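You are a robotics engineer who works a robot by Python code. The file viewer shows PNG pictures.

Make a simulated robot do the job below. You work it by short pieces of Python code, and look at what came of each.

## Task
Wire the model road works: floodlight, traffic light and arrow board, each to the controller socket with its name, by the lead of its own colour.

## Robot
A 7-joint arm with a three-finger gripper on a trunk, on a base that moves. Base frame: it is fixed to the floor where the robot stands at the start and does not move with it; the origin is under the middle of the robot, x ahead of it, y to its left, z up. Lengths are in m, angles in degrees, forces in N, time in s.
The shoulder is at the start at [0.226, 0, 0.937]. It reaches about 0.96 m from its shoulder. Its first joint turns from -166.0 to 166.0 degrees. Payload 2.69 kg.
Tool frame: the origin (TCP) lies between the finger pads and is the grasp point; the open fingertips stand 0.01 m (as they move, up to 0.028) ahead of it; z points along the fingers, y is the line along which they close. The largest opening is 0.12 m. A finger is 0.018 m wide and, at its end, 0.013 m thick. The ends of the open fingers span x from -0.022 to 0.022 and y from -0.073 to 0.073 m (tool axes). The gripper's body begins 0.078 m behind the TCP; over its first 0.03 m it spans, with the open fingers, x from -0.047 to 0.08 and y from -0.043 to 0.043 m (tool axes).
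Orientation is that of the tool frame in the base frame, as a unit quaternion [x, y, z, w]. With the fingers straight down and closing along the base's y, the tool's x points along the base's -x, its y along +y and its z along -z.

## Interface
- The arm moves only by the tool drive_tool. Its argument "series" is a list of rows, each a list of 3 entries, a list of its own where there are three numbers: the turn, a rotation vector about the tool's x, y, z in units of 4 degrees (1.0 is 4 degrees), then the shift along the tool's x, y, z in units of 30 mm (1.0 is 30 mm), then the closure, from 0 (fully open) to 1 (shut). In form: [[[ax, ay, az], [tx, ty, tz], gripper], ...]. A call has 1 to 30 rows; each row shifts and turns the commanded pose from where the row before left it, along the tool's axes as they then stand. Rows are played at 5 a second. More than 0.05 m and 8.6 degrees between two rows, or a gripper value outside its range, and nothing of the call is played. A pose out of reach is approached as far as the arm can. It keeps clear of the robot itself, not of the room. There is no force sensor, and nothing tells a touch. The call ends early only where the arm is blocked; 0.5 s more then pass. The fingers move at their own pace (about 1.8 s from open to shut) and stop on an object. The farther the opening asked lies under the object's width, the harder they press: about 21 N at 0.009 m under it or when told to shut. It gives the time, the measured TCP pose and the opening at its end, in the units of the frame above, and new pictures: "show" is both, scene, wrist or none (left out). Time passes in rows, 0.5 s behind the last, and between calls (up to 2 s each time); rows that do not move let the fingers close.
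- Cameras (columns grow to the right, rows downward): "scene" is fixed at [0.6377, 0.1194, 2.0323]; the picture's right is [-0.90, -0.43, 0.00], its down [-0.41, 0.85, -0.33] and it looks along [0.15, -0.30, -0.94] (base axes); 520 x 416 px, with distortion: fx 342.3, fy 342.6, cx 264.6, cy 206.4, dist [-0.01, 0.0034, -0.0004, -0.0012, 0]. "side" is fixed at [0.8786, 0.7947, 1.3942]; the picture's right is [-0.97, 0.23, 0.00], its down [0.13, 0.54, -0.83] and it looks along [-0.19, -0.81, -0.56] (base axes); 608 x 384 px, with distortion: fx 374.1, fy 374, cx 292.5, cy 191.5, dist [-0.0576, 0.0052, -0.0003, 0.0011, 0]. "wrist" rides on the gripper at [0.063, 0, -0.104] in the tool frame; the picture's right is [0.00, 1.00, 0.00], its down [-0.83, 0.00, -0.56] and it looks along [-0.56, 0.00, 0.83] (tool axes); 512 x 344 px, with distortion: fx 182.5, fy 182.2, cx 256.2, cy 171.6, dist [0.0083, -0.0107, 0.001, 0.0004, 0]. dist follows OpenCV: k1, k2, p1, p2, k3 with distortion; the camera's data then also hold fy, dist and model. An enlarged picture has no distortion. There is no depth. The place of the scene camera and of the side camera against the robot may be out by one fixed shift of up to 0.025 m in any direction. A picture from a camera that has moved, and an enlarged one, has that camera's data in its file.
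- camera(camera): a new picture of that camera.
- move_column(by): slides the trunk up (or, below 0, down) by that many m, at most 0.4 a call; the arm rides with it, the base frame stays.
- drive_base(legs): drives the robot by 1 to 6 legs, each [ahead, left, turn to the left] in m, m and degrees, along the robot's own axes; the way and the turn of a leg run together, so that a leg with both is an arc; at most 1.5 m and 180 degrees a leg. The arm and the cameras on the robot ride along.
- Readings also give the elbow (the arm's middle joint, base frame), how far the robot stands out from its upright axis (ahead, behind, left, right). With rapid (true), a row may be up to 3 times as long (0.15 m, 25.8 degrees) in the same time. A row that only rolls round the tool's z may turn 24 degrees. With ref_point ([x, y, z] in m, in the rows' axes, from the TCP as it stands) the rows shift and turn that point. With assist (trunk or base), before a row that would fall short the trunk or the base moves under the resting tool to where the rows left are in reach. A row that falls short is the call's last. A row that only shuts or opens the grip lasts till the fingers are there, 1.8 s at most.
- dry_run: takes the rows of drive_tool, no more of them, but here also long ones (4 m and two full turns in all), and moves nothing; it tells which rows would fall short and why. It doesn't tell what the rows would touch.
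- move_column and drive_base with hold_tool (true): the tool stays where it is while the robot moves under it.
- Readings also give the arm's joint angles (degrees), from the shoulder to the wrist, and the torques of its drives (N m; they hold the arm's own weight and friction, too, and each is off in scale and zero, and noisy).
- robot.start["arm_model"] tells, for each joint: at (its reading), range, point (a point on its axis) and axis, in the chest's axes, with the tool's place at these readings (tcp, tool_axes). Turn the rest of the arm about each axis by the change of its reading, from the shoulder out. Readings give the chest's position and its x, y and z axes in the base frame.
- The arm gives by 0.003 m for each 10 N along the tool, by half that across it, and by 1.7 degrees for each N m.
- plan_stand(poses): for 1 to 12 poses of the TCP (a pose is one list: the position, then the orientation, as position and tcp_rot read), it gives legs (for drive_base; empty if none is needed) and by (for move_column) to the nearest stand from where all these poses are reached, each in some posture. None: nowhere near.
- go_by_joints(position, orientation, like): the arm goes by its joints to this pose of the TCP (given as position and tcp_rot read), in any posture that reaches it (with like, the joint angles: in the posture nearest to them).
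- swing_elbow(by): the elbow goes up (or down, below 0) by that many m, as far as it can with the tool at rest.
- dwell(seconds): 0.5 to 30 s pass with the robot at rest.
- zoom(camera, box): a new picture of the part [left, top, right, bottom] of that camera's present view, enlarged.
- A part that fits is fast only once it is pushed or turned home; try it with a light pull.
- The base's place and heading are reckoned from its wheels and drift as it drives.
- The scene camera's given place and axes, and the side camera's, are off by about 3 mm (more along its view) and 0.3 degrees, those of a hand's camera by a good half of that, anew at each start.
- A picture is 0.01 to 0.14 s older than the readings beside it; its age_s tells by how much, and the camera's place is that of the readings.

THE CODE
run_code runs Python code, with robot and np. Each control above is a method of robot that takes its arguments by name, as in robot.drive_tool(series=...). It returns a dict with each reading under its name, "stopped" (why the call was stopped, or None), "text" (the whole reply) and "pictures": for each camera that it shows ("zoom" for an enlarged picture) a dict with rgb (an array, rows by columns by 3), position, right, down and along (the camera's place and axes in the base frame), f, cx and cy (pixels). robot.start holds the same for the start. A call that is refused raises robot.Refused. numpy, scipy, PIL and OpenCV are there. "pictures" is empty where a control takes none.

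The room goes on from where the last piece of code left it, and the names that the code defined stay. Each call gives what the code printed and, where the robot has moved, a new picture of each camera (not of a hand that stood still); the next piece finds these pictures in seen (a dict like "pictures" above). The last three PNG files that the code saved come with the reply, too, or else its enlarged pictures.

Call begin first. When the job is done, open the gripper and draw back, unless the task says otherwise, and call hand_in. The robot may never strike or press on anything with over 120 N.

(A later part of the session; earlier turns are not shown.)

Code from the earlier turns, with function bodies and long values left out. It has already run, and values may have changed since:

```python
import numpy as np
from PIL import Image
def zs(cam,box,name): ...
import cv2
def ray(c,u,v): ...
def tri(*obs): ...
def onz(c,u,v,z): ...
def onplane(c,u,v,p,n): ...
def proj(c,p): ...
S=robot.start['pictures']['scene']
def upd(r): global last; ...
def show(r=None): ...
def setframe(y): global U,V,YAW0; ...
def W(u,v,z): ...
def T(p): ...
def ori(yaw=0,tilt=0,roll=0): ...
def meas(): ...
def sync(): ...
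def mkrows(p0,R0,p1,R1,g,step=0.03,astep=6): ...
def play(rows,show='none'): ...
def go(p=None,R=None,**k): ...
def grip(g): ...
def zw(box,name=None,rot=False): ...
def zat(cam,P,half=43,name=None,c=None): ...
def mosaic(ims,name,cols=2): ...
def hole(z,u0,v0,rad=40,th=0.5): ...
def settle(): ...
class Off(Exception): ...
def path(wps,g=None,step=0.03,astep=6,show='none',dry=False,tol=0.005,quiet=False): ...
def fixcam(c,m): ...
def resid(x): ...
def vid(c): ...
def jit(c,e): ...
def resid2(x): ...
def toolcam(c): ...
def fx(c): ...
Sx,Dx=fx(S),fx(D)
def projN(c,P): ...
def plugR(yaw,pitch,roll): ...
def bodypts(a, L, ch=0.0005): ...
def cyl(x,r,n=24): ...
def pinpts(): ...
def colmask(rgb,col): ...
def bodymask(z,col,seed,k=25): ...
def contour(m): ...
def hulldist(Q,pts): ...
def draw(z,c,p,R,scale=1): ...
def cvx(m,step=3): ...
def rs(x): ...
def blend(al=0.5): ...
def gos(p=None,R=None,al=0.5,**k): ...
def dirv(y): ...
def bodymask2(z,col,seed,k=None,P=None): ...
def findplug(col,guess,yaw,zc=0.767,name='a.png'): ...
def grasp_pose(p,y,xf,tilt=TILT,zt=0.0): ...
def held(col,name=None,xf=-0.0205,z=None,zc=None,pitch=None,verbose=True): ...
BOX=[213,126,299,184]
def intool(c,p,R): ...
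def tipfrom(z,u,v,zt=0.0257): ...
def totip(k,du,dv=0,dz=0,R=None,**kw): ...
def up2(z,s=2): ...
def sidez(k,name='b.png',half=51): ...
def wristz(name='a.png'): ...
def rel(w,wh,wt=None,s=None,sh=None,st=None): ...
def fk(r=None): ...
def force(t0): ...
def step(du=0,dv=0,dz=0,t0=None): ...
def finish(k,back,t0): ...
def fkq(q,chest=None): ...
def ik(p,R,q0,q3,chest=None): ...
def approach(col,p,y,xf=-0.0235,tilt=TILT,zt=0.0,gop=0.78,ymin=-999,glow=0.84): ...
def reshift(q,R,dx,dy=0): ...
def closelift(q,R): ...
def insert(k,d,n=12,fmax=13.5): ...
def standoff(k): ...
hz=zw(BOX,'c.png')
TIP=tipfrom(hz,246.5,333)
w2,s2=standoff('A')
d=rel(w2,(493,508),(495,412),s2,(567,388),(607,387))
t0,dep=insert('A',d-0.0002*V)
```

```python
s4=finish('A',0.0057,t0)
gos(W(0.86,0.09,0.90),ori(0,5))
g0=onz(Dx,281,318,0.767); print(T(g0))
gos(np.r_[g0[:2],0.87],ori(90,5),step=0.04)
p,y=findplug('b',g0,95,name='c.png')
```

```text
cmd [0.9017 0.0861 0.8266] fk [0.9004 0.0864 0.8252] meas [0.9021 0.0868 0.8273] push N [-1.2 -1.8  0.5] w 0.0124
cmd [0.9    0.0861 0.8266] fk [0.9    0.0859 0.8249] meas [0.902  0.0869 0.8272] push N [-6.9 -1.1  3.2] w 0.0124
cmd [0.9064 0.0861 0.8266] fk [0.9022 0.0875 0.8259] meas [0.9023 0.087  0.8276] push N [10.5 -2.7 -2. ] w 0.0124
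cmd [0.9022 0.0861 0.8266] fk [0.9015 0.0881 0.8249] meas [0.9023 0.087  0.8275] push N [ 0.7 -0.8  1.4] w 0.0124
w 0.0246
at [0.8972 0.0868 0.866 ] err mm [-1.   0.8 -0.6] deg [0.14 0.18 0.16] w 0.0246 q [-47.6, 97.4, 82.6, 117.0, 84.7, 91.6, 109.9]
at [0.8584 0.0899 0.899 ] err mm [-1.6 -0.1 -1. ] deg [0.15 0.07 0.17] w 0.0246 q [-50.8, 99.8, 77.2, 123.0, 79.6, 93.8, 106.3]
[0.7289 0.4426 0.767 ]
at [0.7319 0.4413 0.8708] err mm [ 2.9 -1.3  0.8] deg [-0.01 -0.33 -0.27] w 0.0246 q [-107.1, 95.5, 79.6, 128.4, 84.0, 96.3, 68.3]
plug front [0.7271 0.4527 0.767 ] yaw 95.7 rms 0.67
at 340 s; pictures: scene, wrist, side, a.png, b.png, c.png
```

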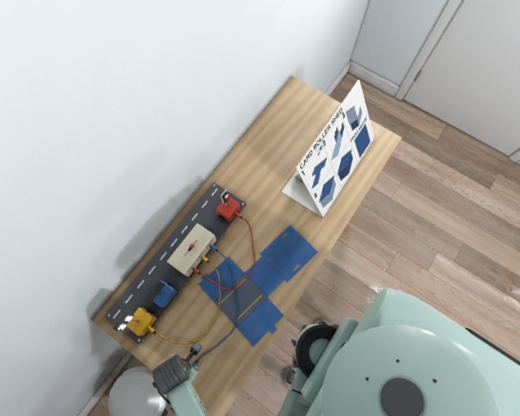

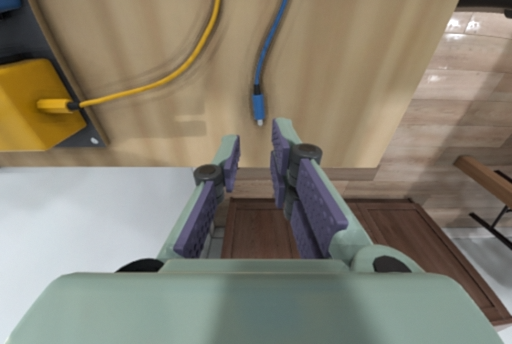

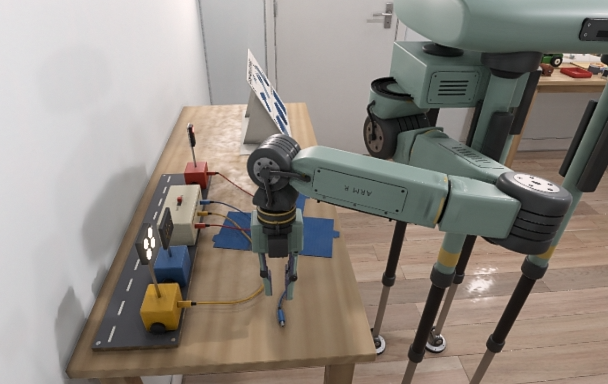

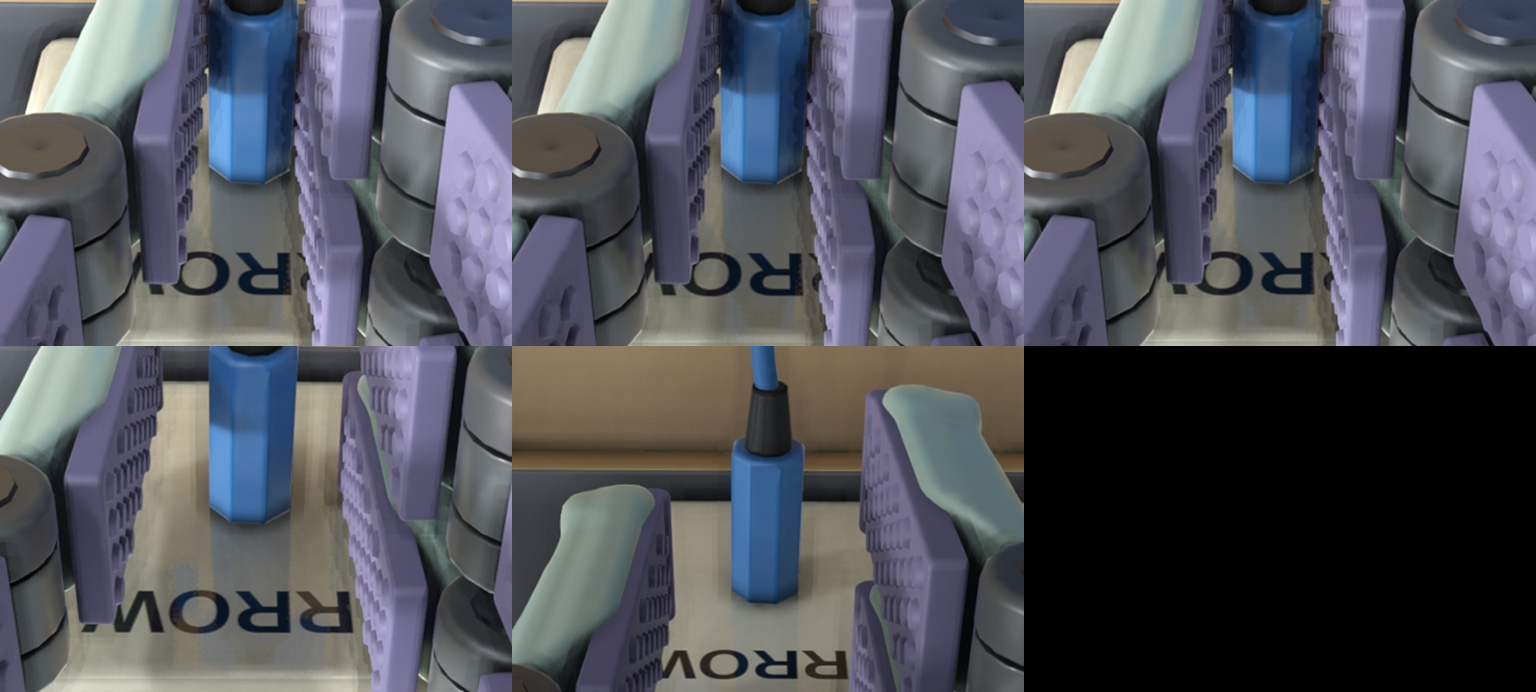

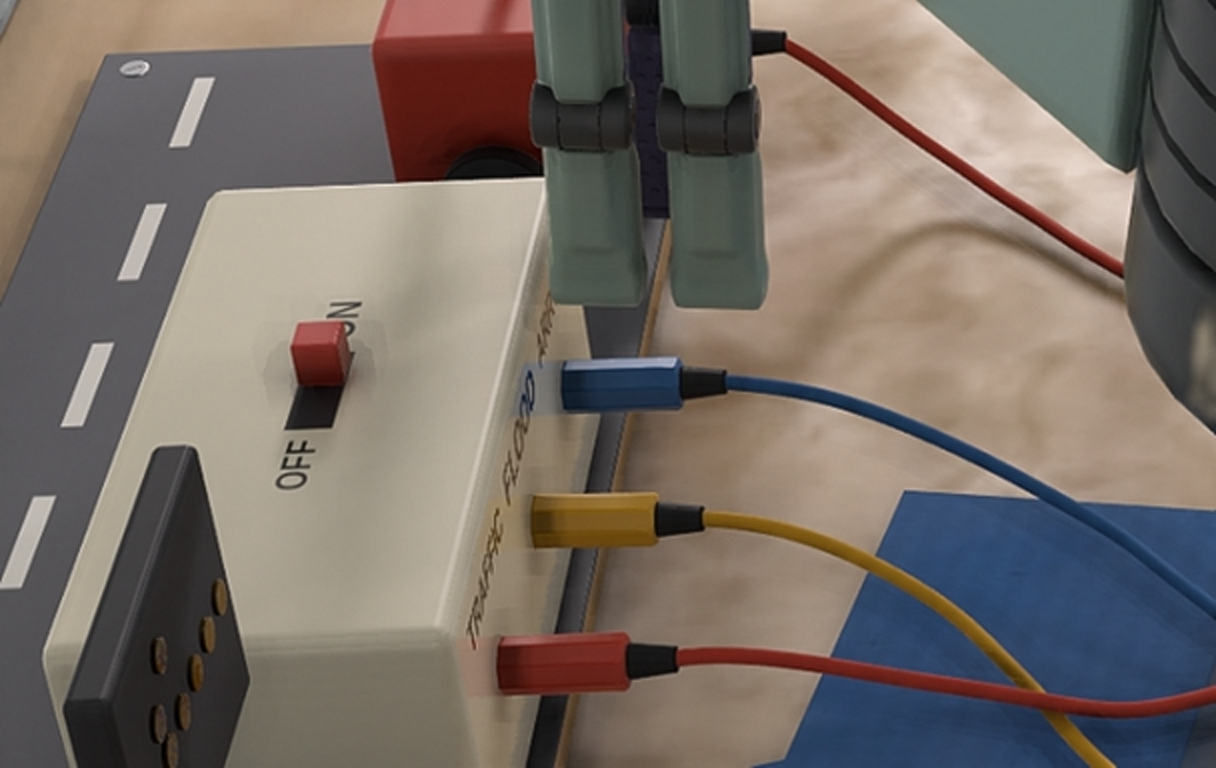

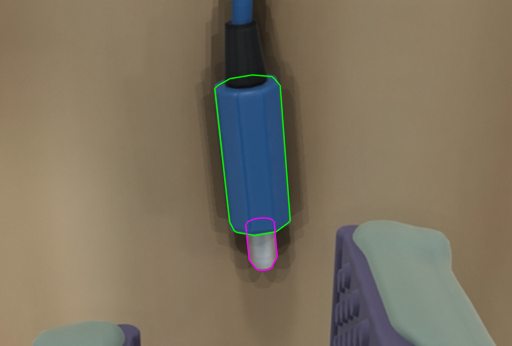

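```python
q,R,p,y=approach('b',p,y,xf=-0.024)
hz=zw(BOX,'b.png')
```

```text
at [0.7295 0.4262 0.8385] err mm [-0.2 -0.7 -0.6] deg [ 0.21 -0.15 -0.19] w 0.0266 q [-106.2, 94.0, 84.2, 131.0, 87.6, 94.2, 59.6]
at [0.7304 0.4273 0.8032] err mm [ 0.8  0.5 -1.9] deg [ 0.05 -0.17 -0.19] w 0.0266 q [-106.1, 90.9, 89.2, 131.3, 93.2, 92.4, 59.4]
plug front [0.7262 0.4548 0.767 ] yaw 96.0 rms 2.11
at [0.7286 0.4274 0.8008] err mm [-0.6 -0.8 -0.3] deg [-0.08  0.2   0.09] w 0.0192 q [-106.2, 90.9, 89.6, 130.9, 93.1, 92.4, 59.3]
at [0.7289 0.4296 0.7935] err mm [-0.4  1.4  0.4] deg [-0.08  0.2   0.09] w 0.0192 q [-106.2, 90.4, 90.0, 130.9, 93.7, 92.4, 59.3]
[-0.58, 12.57, -8.37, 1.08, 0.1, 0.13, 0.26]
at [0.7289 0.4287 0.7903] err mm [-0.3  0.5  0.2] deg [-0.08  0.2   0.09] w 0.0192 q [-106.2, 90.2, 90.4, 130.9, 94.1, 92.2, 59.3]
[-0.11, 13.1, -8.82, 0.54, 0.03, 0.13, 0.28]
at [0.7288 0.4287 0.79  ] err mm [-0.4  0.5  1.4] deg [-0.08  0.2   0.09] w 0.0192 q [-106.1, 90.2, 90.5, 130.9, 94.2, 92.2, 59.3]
[-0.21, 12.39, -7.77, 0.28, -0.06, 0.06, 0.4]
at 346 s; pictures: scene, wrist, side, a.png, b.png
```

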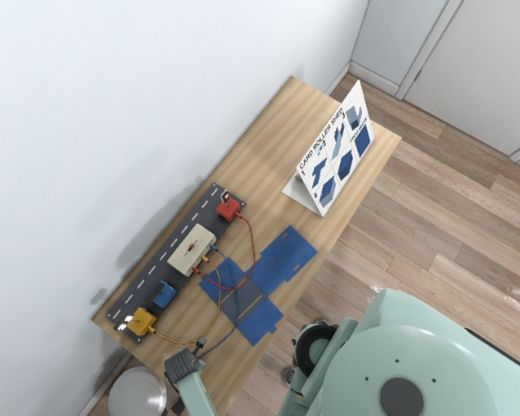

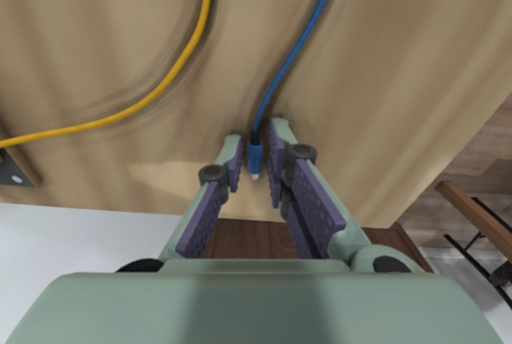

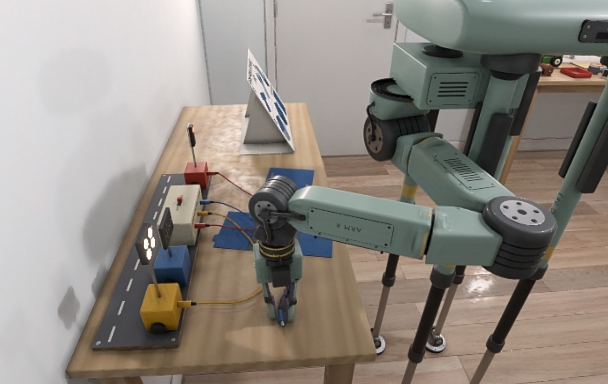

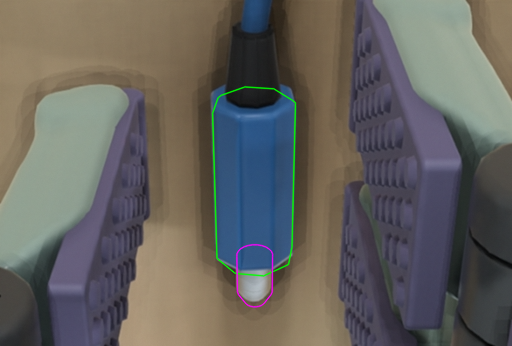

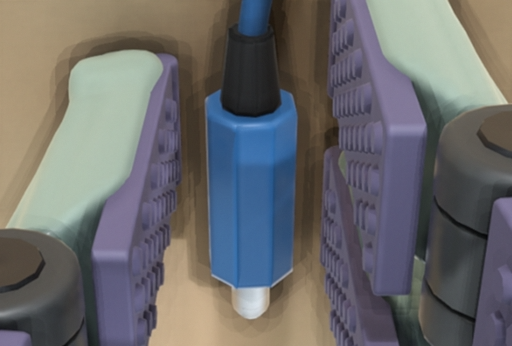

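```python
q=reshift(q,R,0.0008)
closelift(q,R)
```

```text
at [0.7302 0.4274 0.7889] err mm [ 0.9 -0.   0.5] deg [-0.08  0.2   0.09] w 0.0192 q [-106.0, 90.2, 90.5, 130.9, 94.2, 92.1, 59.1]
[0.02, 12.7, -8.1, 0.59, -0.08, 0.08, 0.34]
w 0.0124
0.0124 [-0.32, 12.98, -8.35, 1.12, 0.04, 0.0, 0.28]
at [0.7288 0.4289 0.7933] err mm [-0.5  1.5  0.2] deg [-0.08  0.2   0.01] w 0.0124 q [-106.2, 90.5, 90.0, 131.0, 93.6, 92.3, 59.3]
at [0.7292 0.4293 0.8295] err mm [-0.1  1.8  0.4] deg [-0.08  0.2   0.01] w 0.0124 q [-106.1, 93.1, 84.9, 130.5, 88.3, 94.5, 59.6]
at 350 s; pictures: scene, wrist, side, a.png
```

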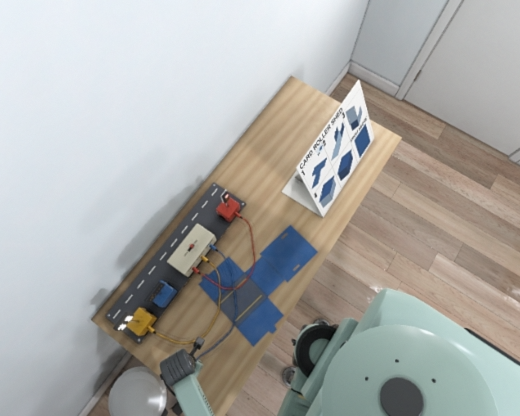

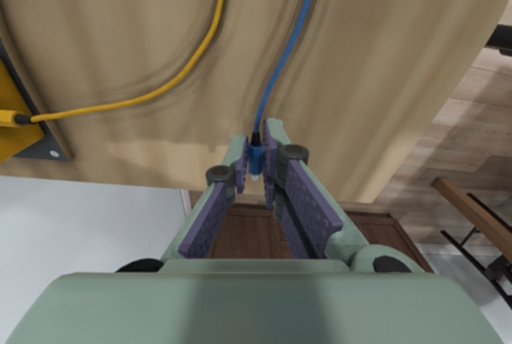

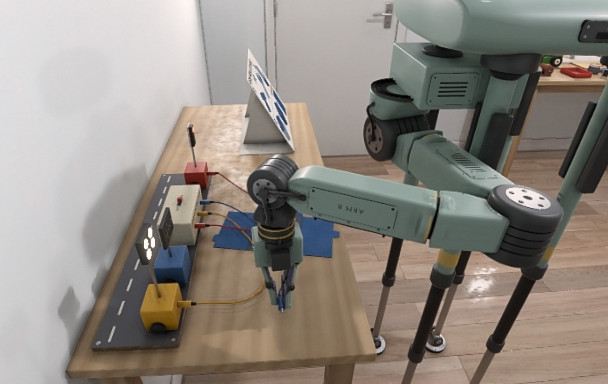

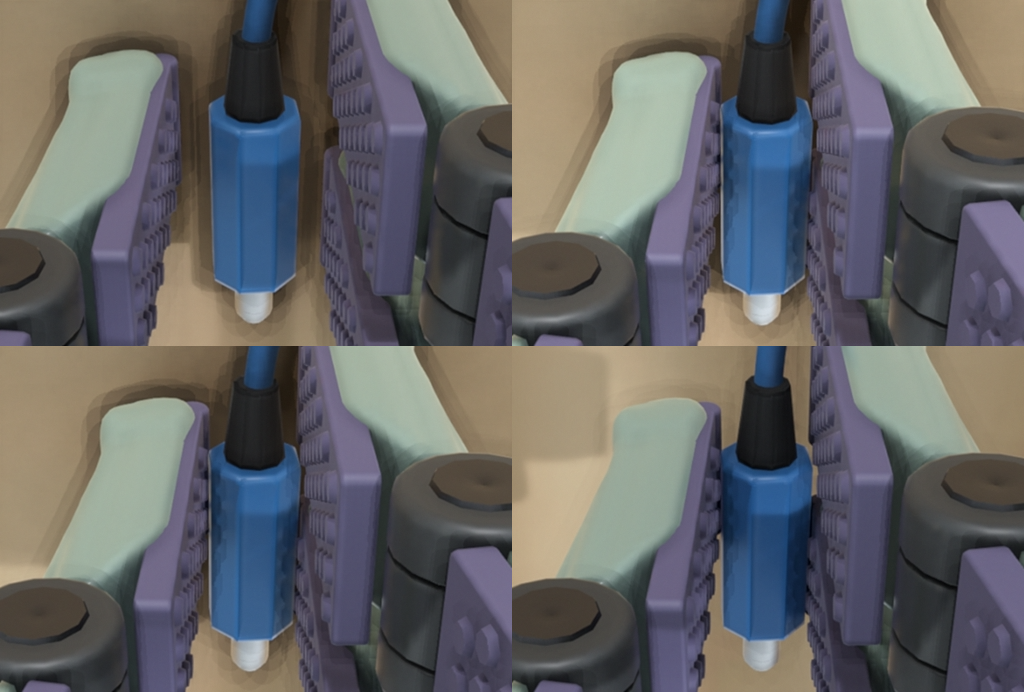

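```python
gos(W(0.745,0.41,0.87),ori(80,5),step=0.012,astep=4)
gos(W(0.82,0.36,0.87),ori(30,5),step=0.012,astep=4)
gos(W(0.865,0.316,0.845),ori(0,5),step=0.012,astep=4)
hz=zw(BOX,'c.png')
TIP=tipfrom(hz,249,325); print(TIP*1000)
w2,s2=standoff('b')
```

```text
at [0.7448 0.4106 0.8708] err mm [-0.2  0.6  0.8] deg [0.02 0.09 0.01] w 0.0124 q [-102.9, 95.5, 78.9, 130.1, 83.3, 96.6, 72.3]
at [0.82   0.362  0.8698] err mm [-0.   2.  -0.2] deg [0.11 0.39 0.12] w 0.0124 q [-89.5, 93.4, 78.7, 124.5, 85.2, 95.6, 114.5]
at [0.8653 0.315  0.8458] err mm [ 0.3 -1.   0.8] deg [-0.2   0.04  0.38] w 0.0124 q [-80.5, 90.9, 81.9, 120.8, 88.1, 92.6, 139.5]
[-32.8247  -0.2249  25.7   ]
at [0.8734 0.3166 0.8262] err mm [0.7 0.4 0.2] deg [0.14 0.18 0.16] w 0.0124 q [-79.5, 90.0, 84.4, 119.5, 90.5, 91.3, 139.8]
at [0.8861 0.3152 0.8264] err mm [ 1.4 -1.   0.4] deg [ 0.05  0.17 -0.3 ] w 0.0124 q [-77.7, 90.1, 84.6, 117.3, 90.5, 91.2, 140.8]
[523.8196 468.9705] [498.     396.6014]
at 361 s; pictures: scene, wrist, side, c.png, a.png, b.png
```

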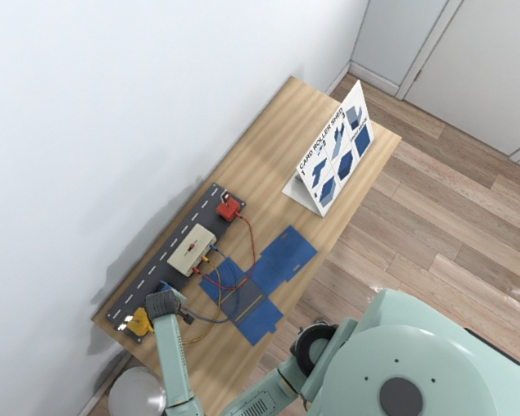

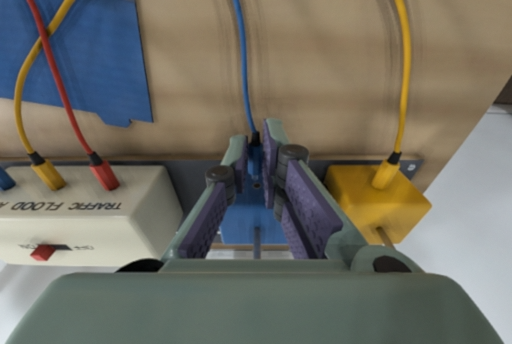

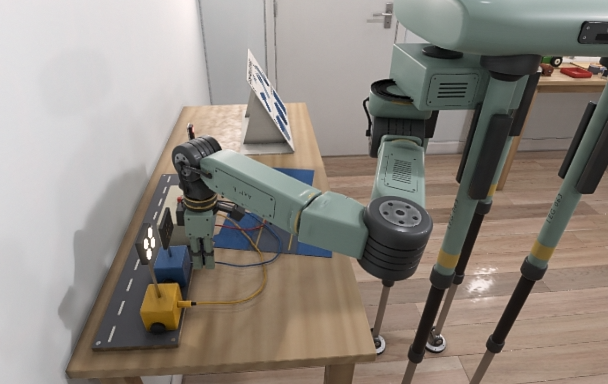

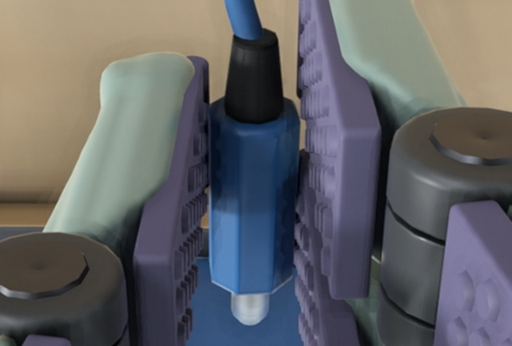

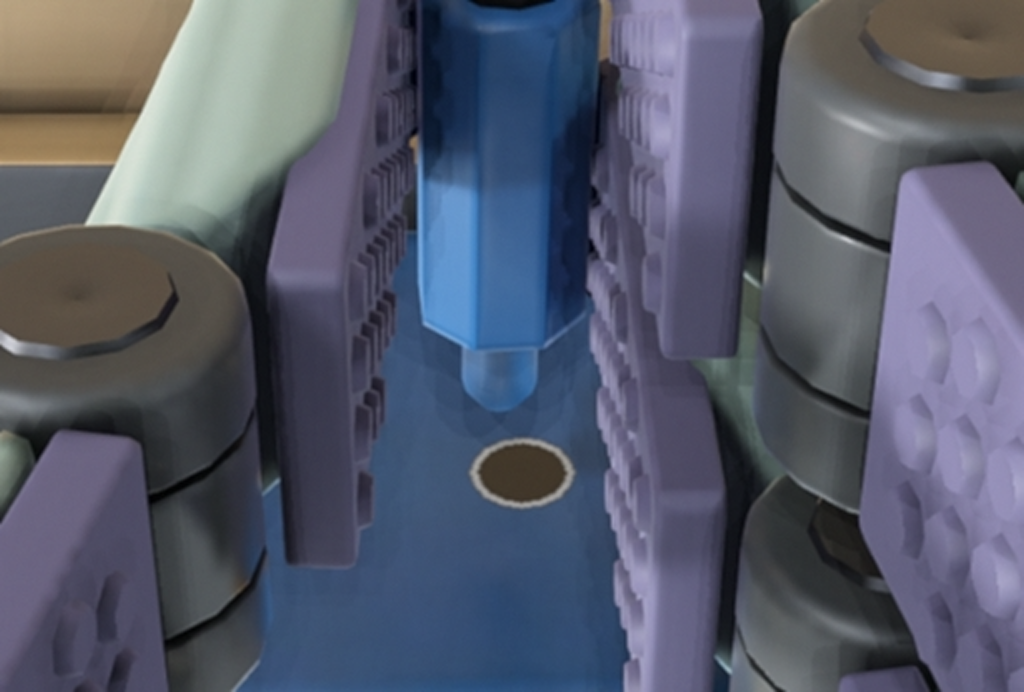

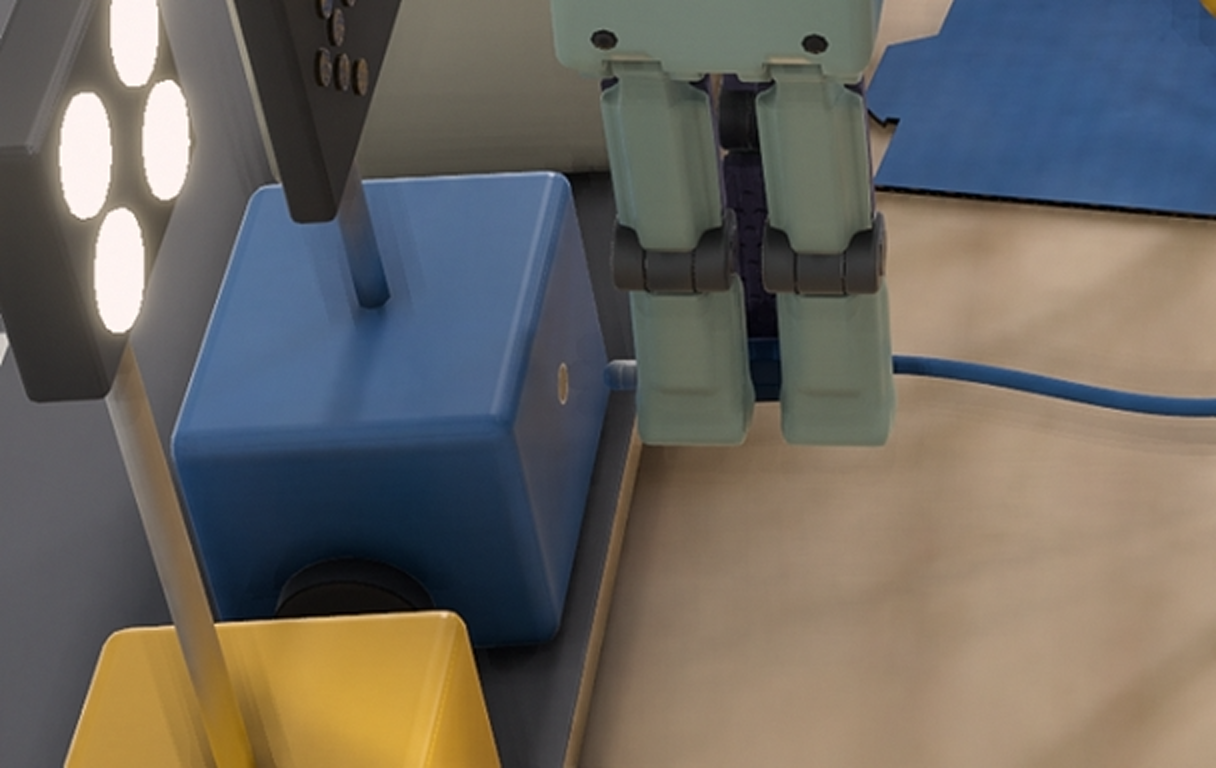

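```python
d=rel(w2,(522,473),(499,396.5),s2,(563,383),(605,376))
t0,dep=insert('b',d-0.0002*V)
```

```text
hole - tip mm [7.3202 1.7614 0.5219] res [ 0.0113 -0.0257 -0.0473 -0.0486]
cmd [0.8881 0.3178 0.8265] fk [0.8874 0.3187 0.8264] meas [0.888  0.3163 0.8263] w 0.0124
cmd [0.8901 0.3178 0.8265] fk [0.8902 0.3183 0.8263] meas [0.891  0.3172 0.826 ] push N [0.  0.2 0.3] w 0.0124
cmd [0.8921 0.3178 0.8265] fk [0.8918 0.3178 0.8264] meas [0.8906 0.3165 0.8268] push N [-0.3 -0.2  1.7] w 0.0124
cmd [0.8941 0.3178 0.8265] fk [0.8931 0.319  0.8258] meas [0.8934 0.3182 0.8263] push N [ 0.9 -0.1  1.1] w 0.0124
cmd [0.8961 0.3178 0.8265] fk [0.8947 0.3182 0.8261] meas [0.895  0.3168 0.827 ] push N [ 3.5 -0.5  0.7] w 0.0124
cmd [0.8976 0.3178 0.8265] fk [0.896  0.3187 0.8259] meas [0.8956 0.317  0.8254] push N [4.6 0.1 0.5] w 0.0124
cmd [0.8991 0.3178 0.8265] fk [0.8966 0.3186 0.826 ] meas [0.8967 0.3174 0.8268] push N [5.6 0.2 1. ] w 0.0124
cmd [0.9006 0.3178 0.8265] fk [0.8977 0.3179 0.8261] meas [0.8955 0.317  0.8263] push N [ 7.5 -0.2  1. ] w 0.0124
cmd [0.9021 0.3178 0.8265] fk [0.8978 0.3185 0.8259] meas [0.8989 0.3174 0.8261] push N [10.3 -1.9  0.6] w 0.0124
cmd [0.9036 0.3178 0.8265] fk [0.9008 0.3187 0.826 ] meas [0.9019 0.3173 0.8273] push N [ 8.1 -1.7  1.2] w 0.0124
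cmd [0.9051 0.3178 0.8265] fk [0.9016 0.3185 0.8256] meas [0.9017 0.3162 0.8267] push N [ 9.2 -0.6  0.9] w 0.0124
cmd [0.9066 0.3178 0.8265] fk [0.9022 0.3186 0.8261] meas [0.9019 0.3162 0.8268] push N [12.4  0.4  4.1] w 0.0124
cmd [0.9081 0.3178 0.8265] fk [0.9037 0.317  0.8271] meas [0.9019 0.3163 0.8268] push N [16.1  1.5 -0.7] w 0.0124
commanded depth mm 16.0
at 367 s; pictures: scene, wrist, side, a.png, b.png
```

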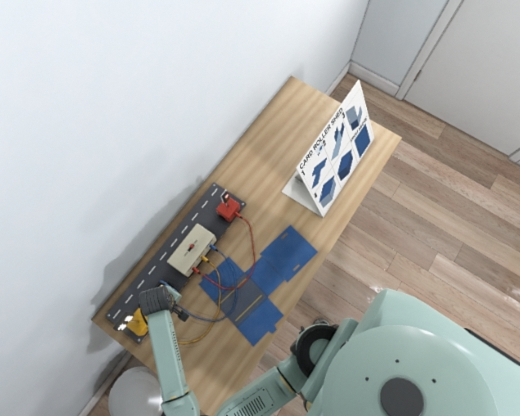

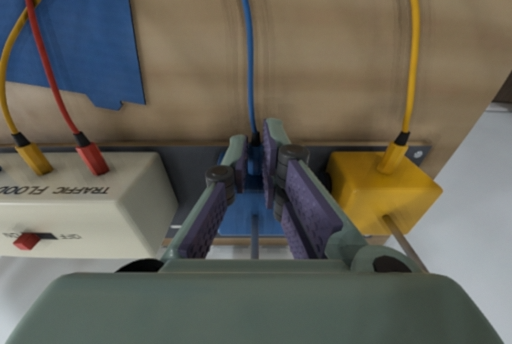

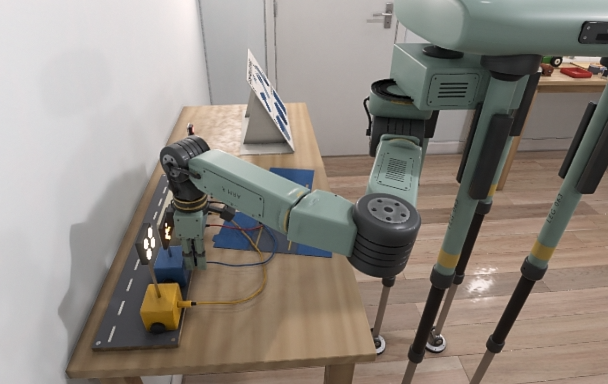

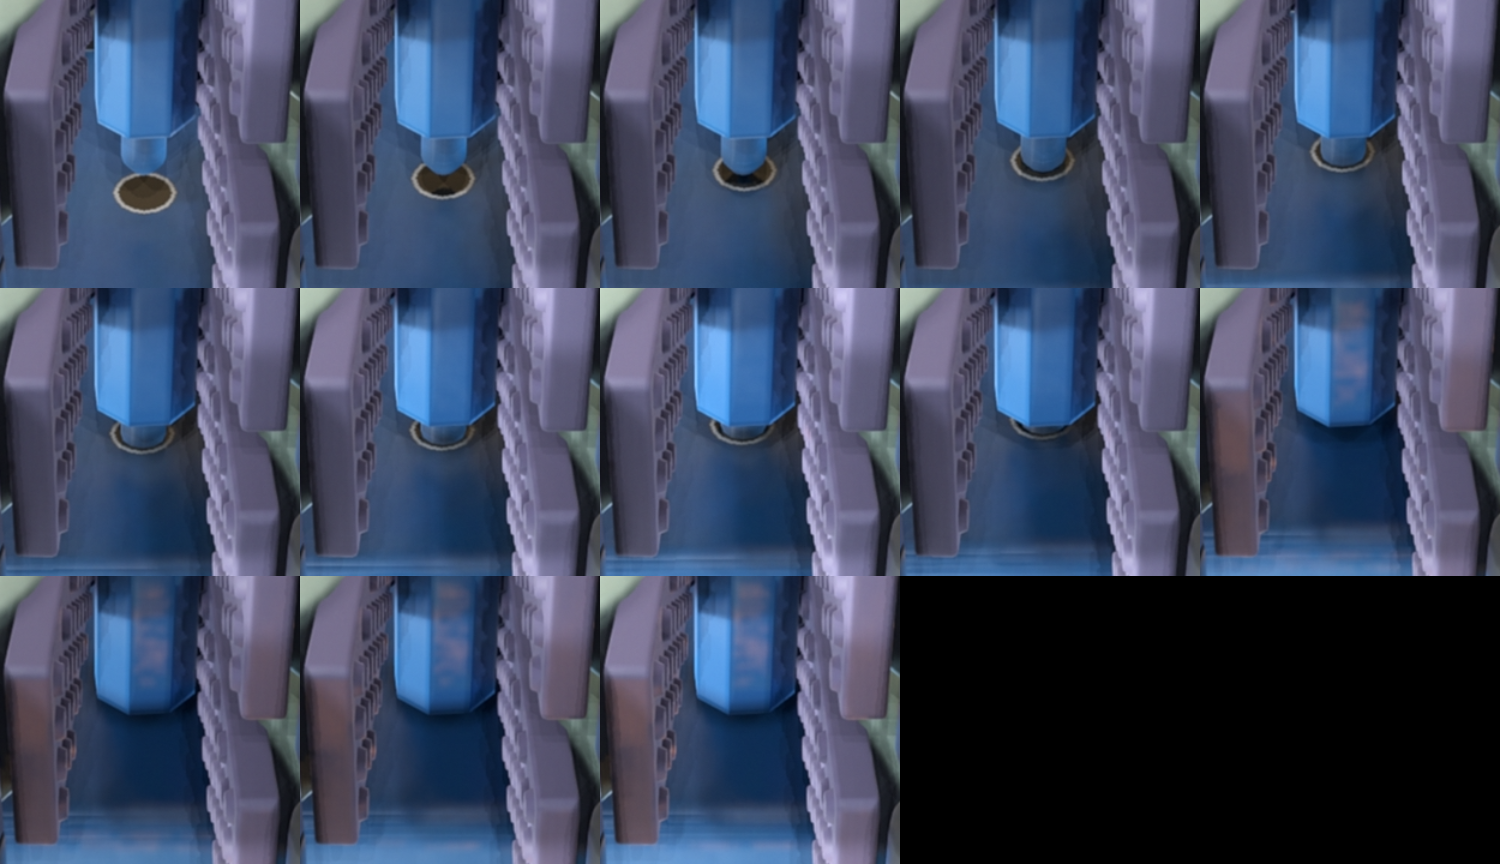

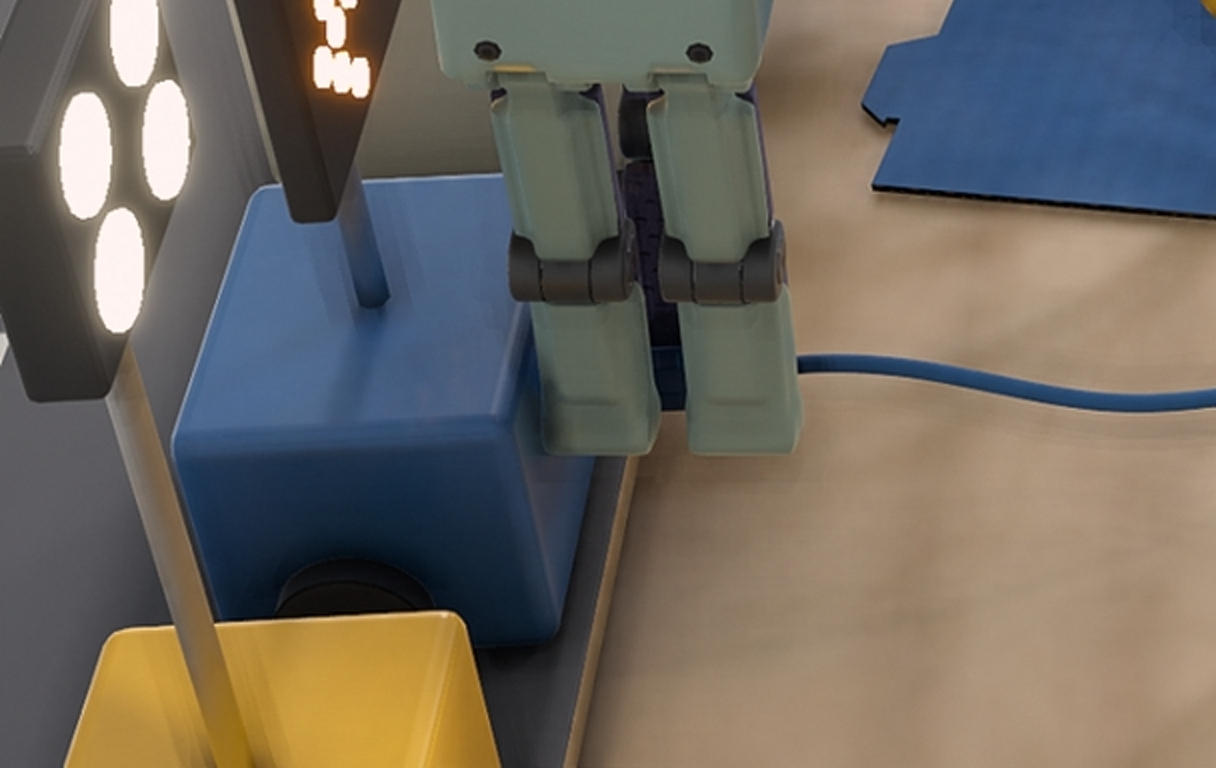

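```python
s4=finish('b',0.0062,t0)
gos(W(0.85,0.31,0.91),ori(0,5))
gos(W(0.78,0.19,0.97),ori(0,12),g=0.0)
ov=zw([56,60,456,330]); Image.fromarray(up2(ov)).save('c.png')
```

```text
cmd [0.9019 0.3178 0.8265] fk [0.9032 0.3179 0.8257] meas [0.9016 0.3162 0.8264] push N [0.3 0.5 1.9] w 0.0124
cmd [0.9002 0.3178 0.8265] fk [0.9033 0.3183 0.8251] meas [0.9014 0.3162 0.8262] push N [-6.7  0.2  2.2] w 0.0124
cmd [0.9071 0.3178 0.8265] fk [0.9033 0.3169 0.8254] meas [0.9019 0.3164 0.8265] push N [13.4  1.1  0.6] w 0.0124
cmd [0.9024 0.3178 0.8265] fk [0.9037 0.3166 0.8254] meas [0.9017 0.3163 0.8262] push N [0.9 0.2 1.7] w 0.0124
w 0.0244
at [0.8987 0.3182 0.8657] err mm [ 0.3  0.4 -0.8] deg [ 0.04  0.17 -0.18] w 0.0244 q [-75.8, 94.0, 79.7, 113.4, 85.2, 94.0, 142.0]
at [0.8489 0.3105 0.9096] err mm [-1.1  0.5 -0.4] deg [ 0.19 -0.16 -0.29] w 0.0244 q [-81.3, 96.7, 73.0, 120.8, 79.0, 97.1, 138.8]
at [0.7799 0.1904 0.97  ] err mm [-0.1  0.4  0. ] deg [0.01 0.03 0.12] w 0.1201 q [-76.8, 103.8, 59.4, 137.1, 69.0, 94.4, 114.3]
at 377 s; pictures: scene, wrist, side, a.png, b.png, c.png
```

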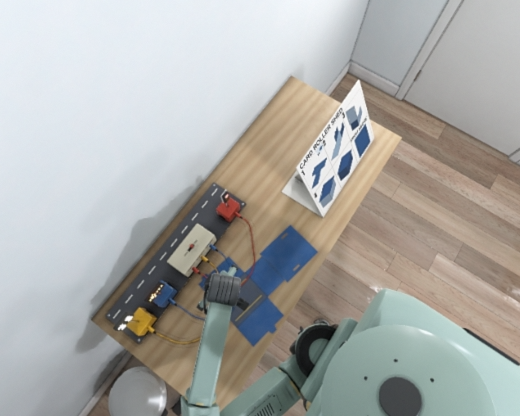

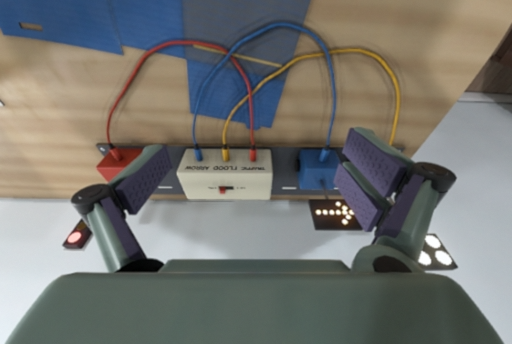

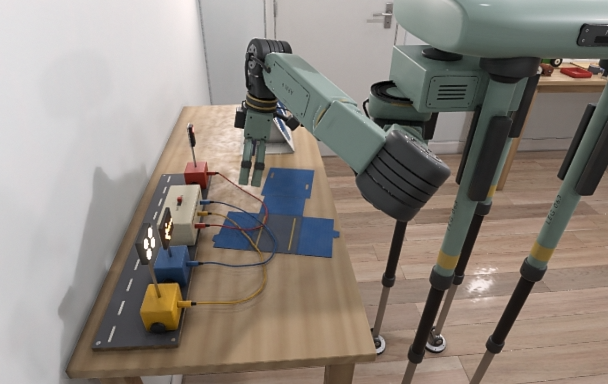

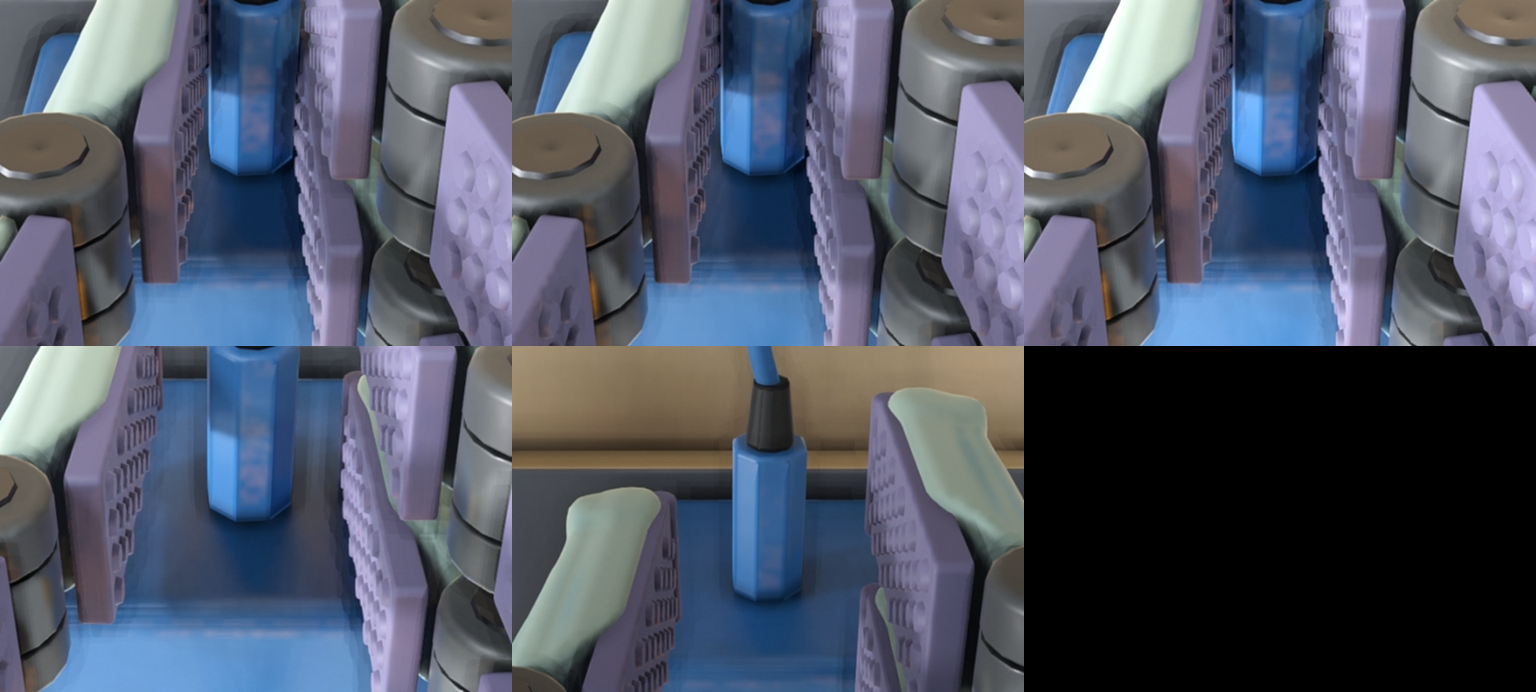

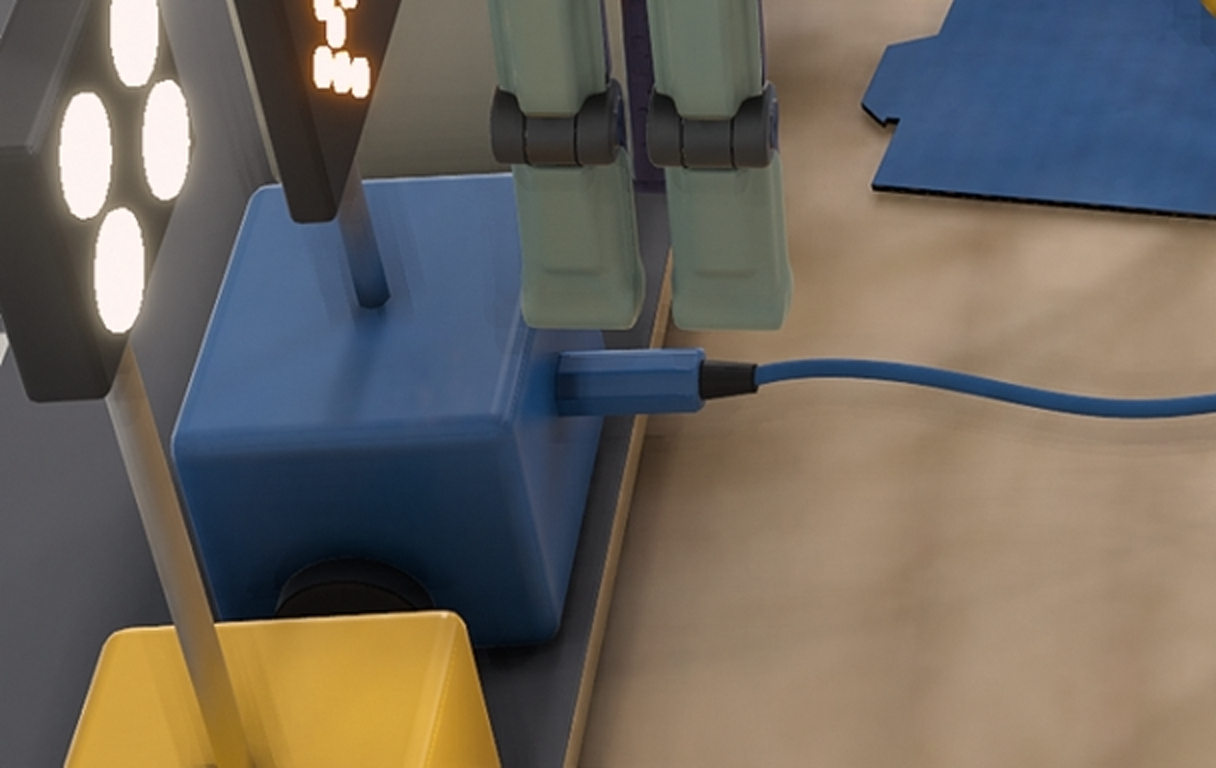

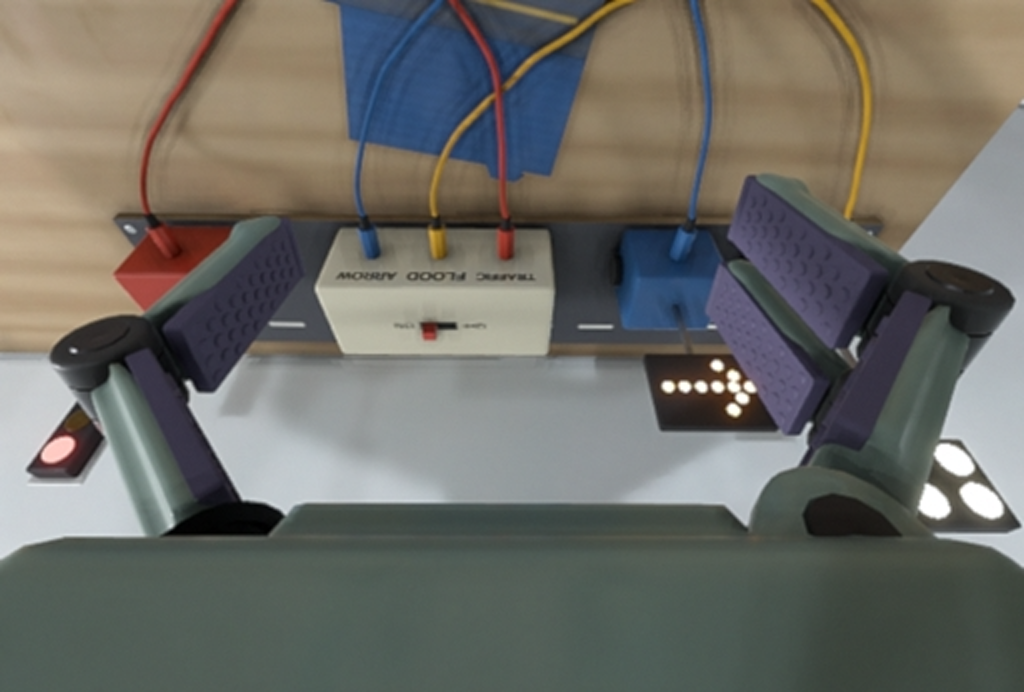

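```python
gos(W(0.77,0.17,1.06),ori(0,10))
r=upd(robot.drive_base(legs=[[-0.22,0,0]])); sync()
upd(robot.dwell(seconds=10))
a=zs('side',[150,150,250,250],'x1.png'); b=zs('side',[135,240,235,340],'x2.png')
mosaic([a,b],'a.png',2)
sc=robot.camera(camera='scene')['pictures']['scene']['rgb']
Image.fromarray(cv2.resize(np.hstack([S['rgb'][60:400,85:410],sc[60:400,85:410]]),None,fx=2,fy=2,interpolation=cv2.INTER_CUBIC)).save('b.png')
zs('scene',[105,180,295,360],'c.png');
```

```text
at [0.77   0.1686 1.0613] err mm [ 0.  -1.4  1.3] deg [-0.01 -0.01 -0.1 ] w 0.1201 q [-72.8, 111.7, 49.5, 126.8, 56.5, 101.2, 114.2]
at 390 s; pictures: scene, wrist, side, a.png, b.png, c.png
```

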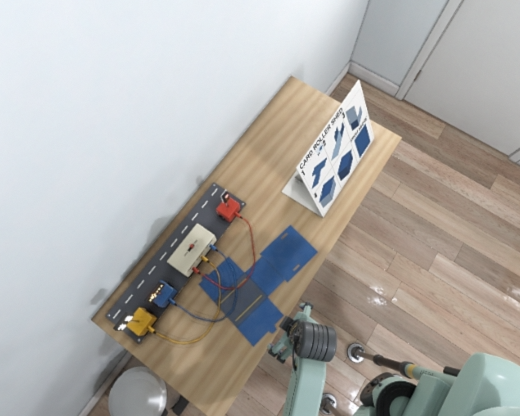

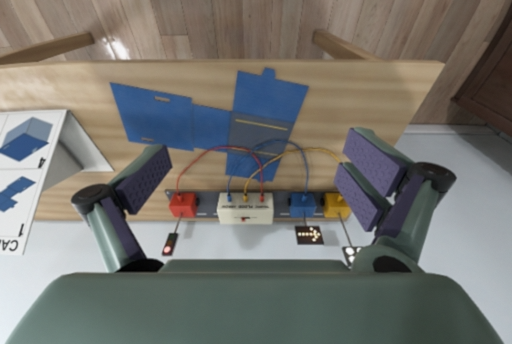

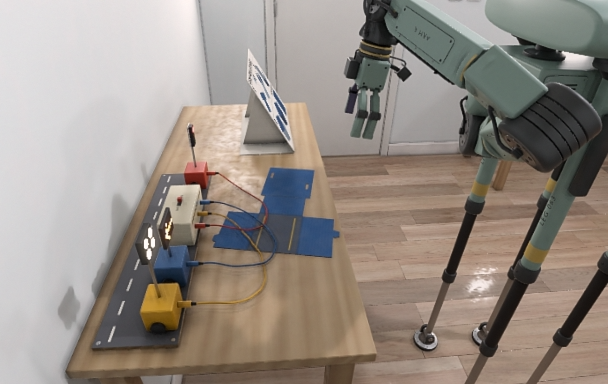

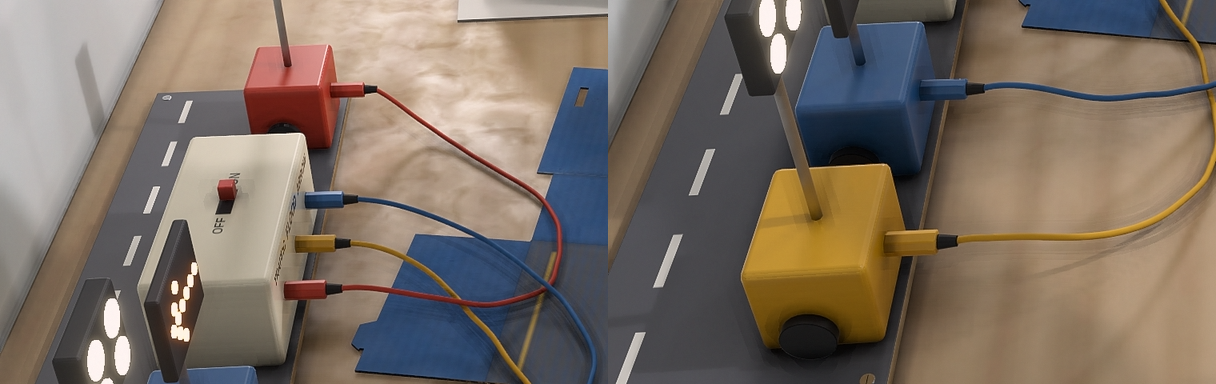

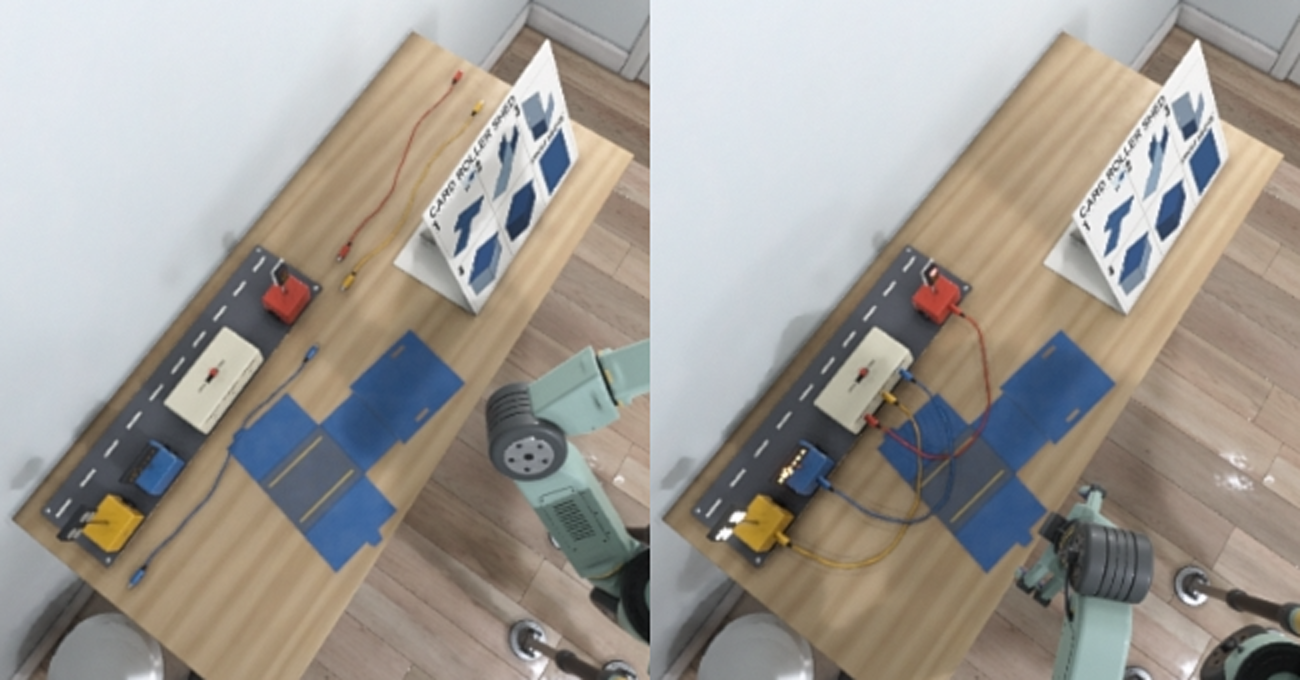

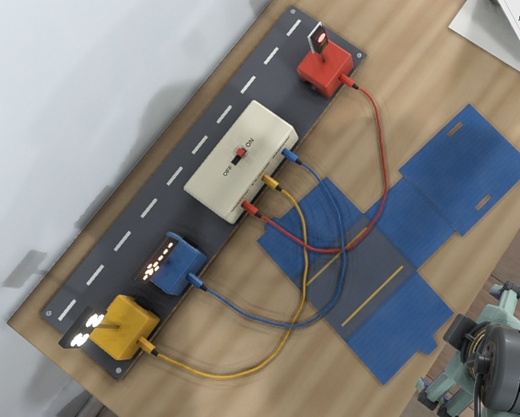

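Request:
hand_in()

```text
Handed in.
```

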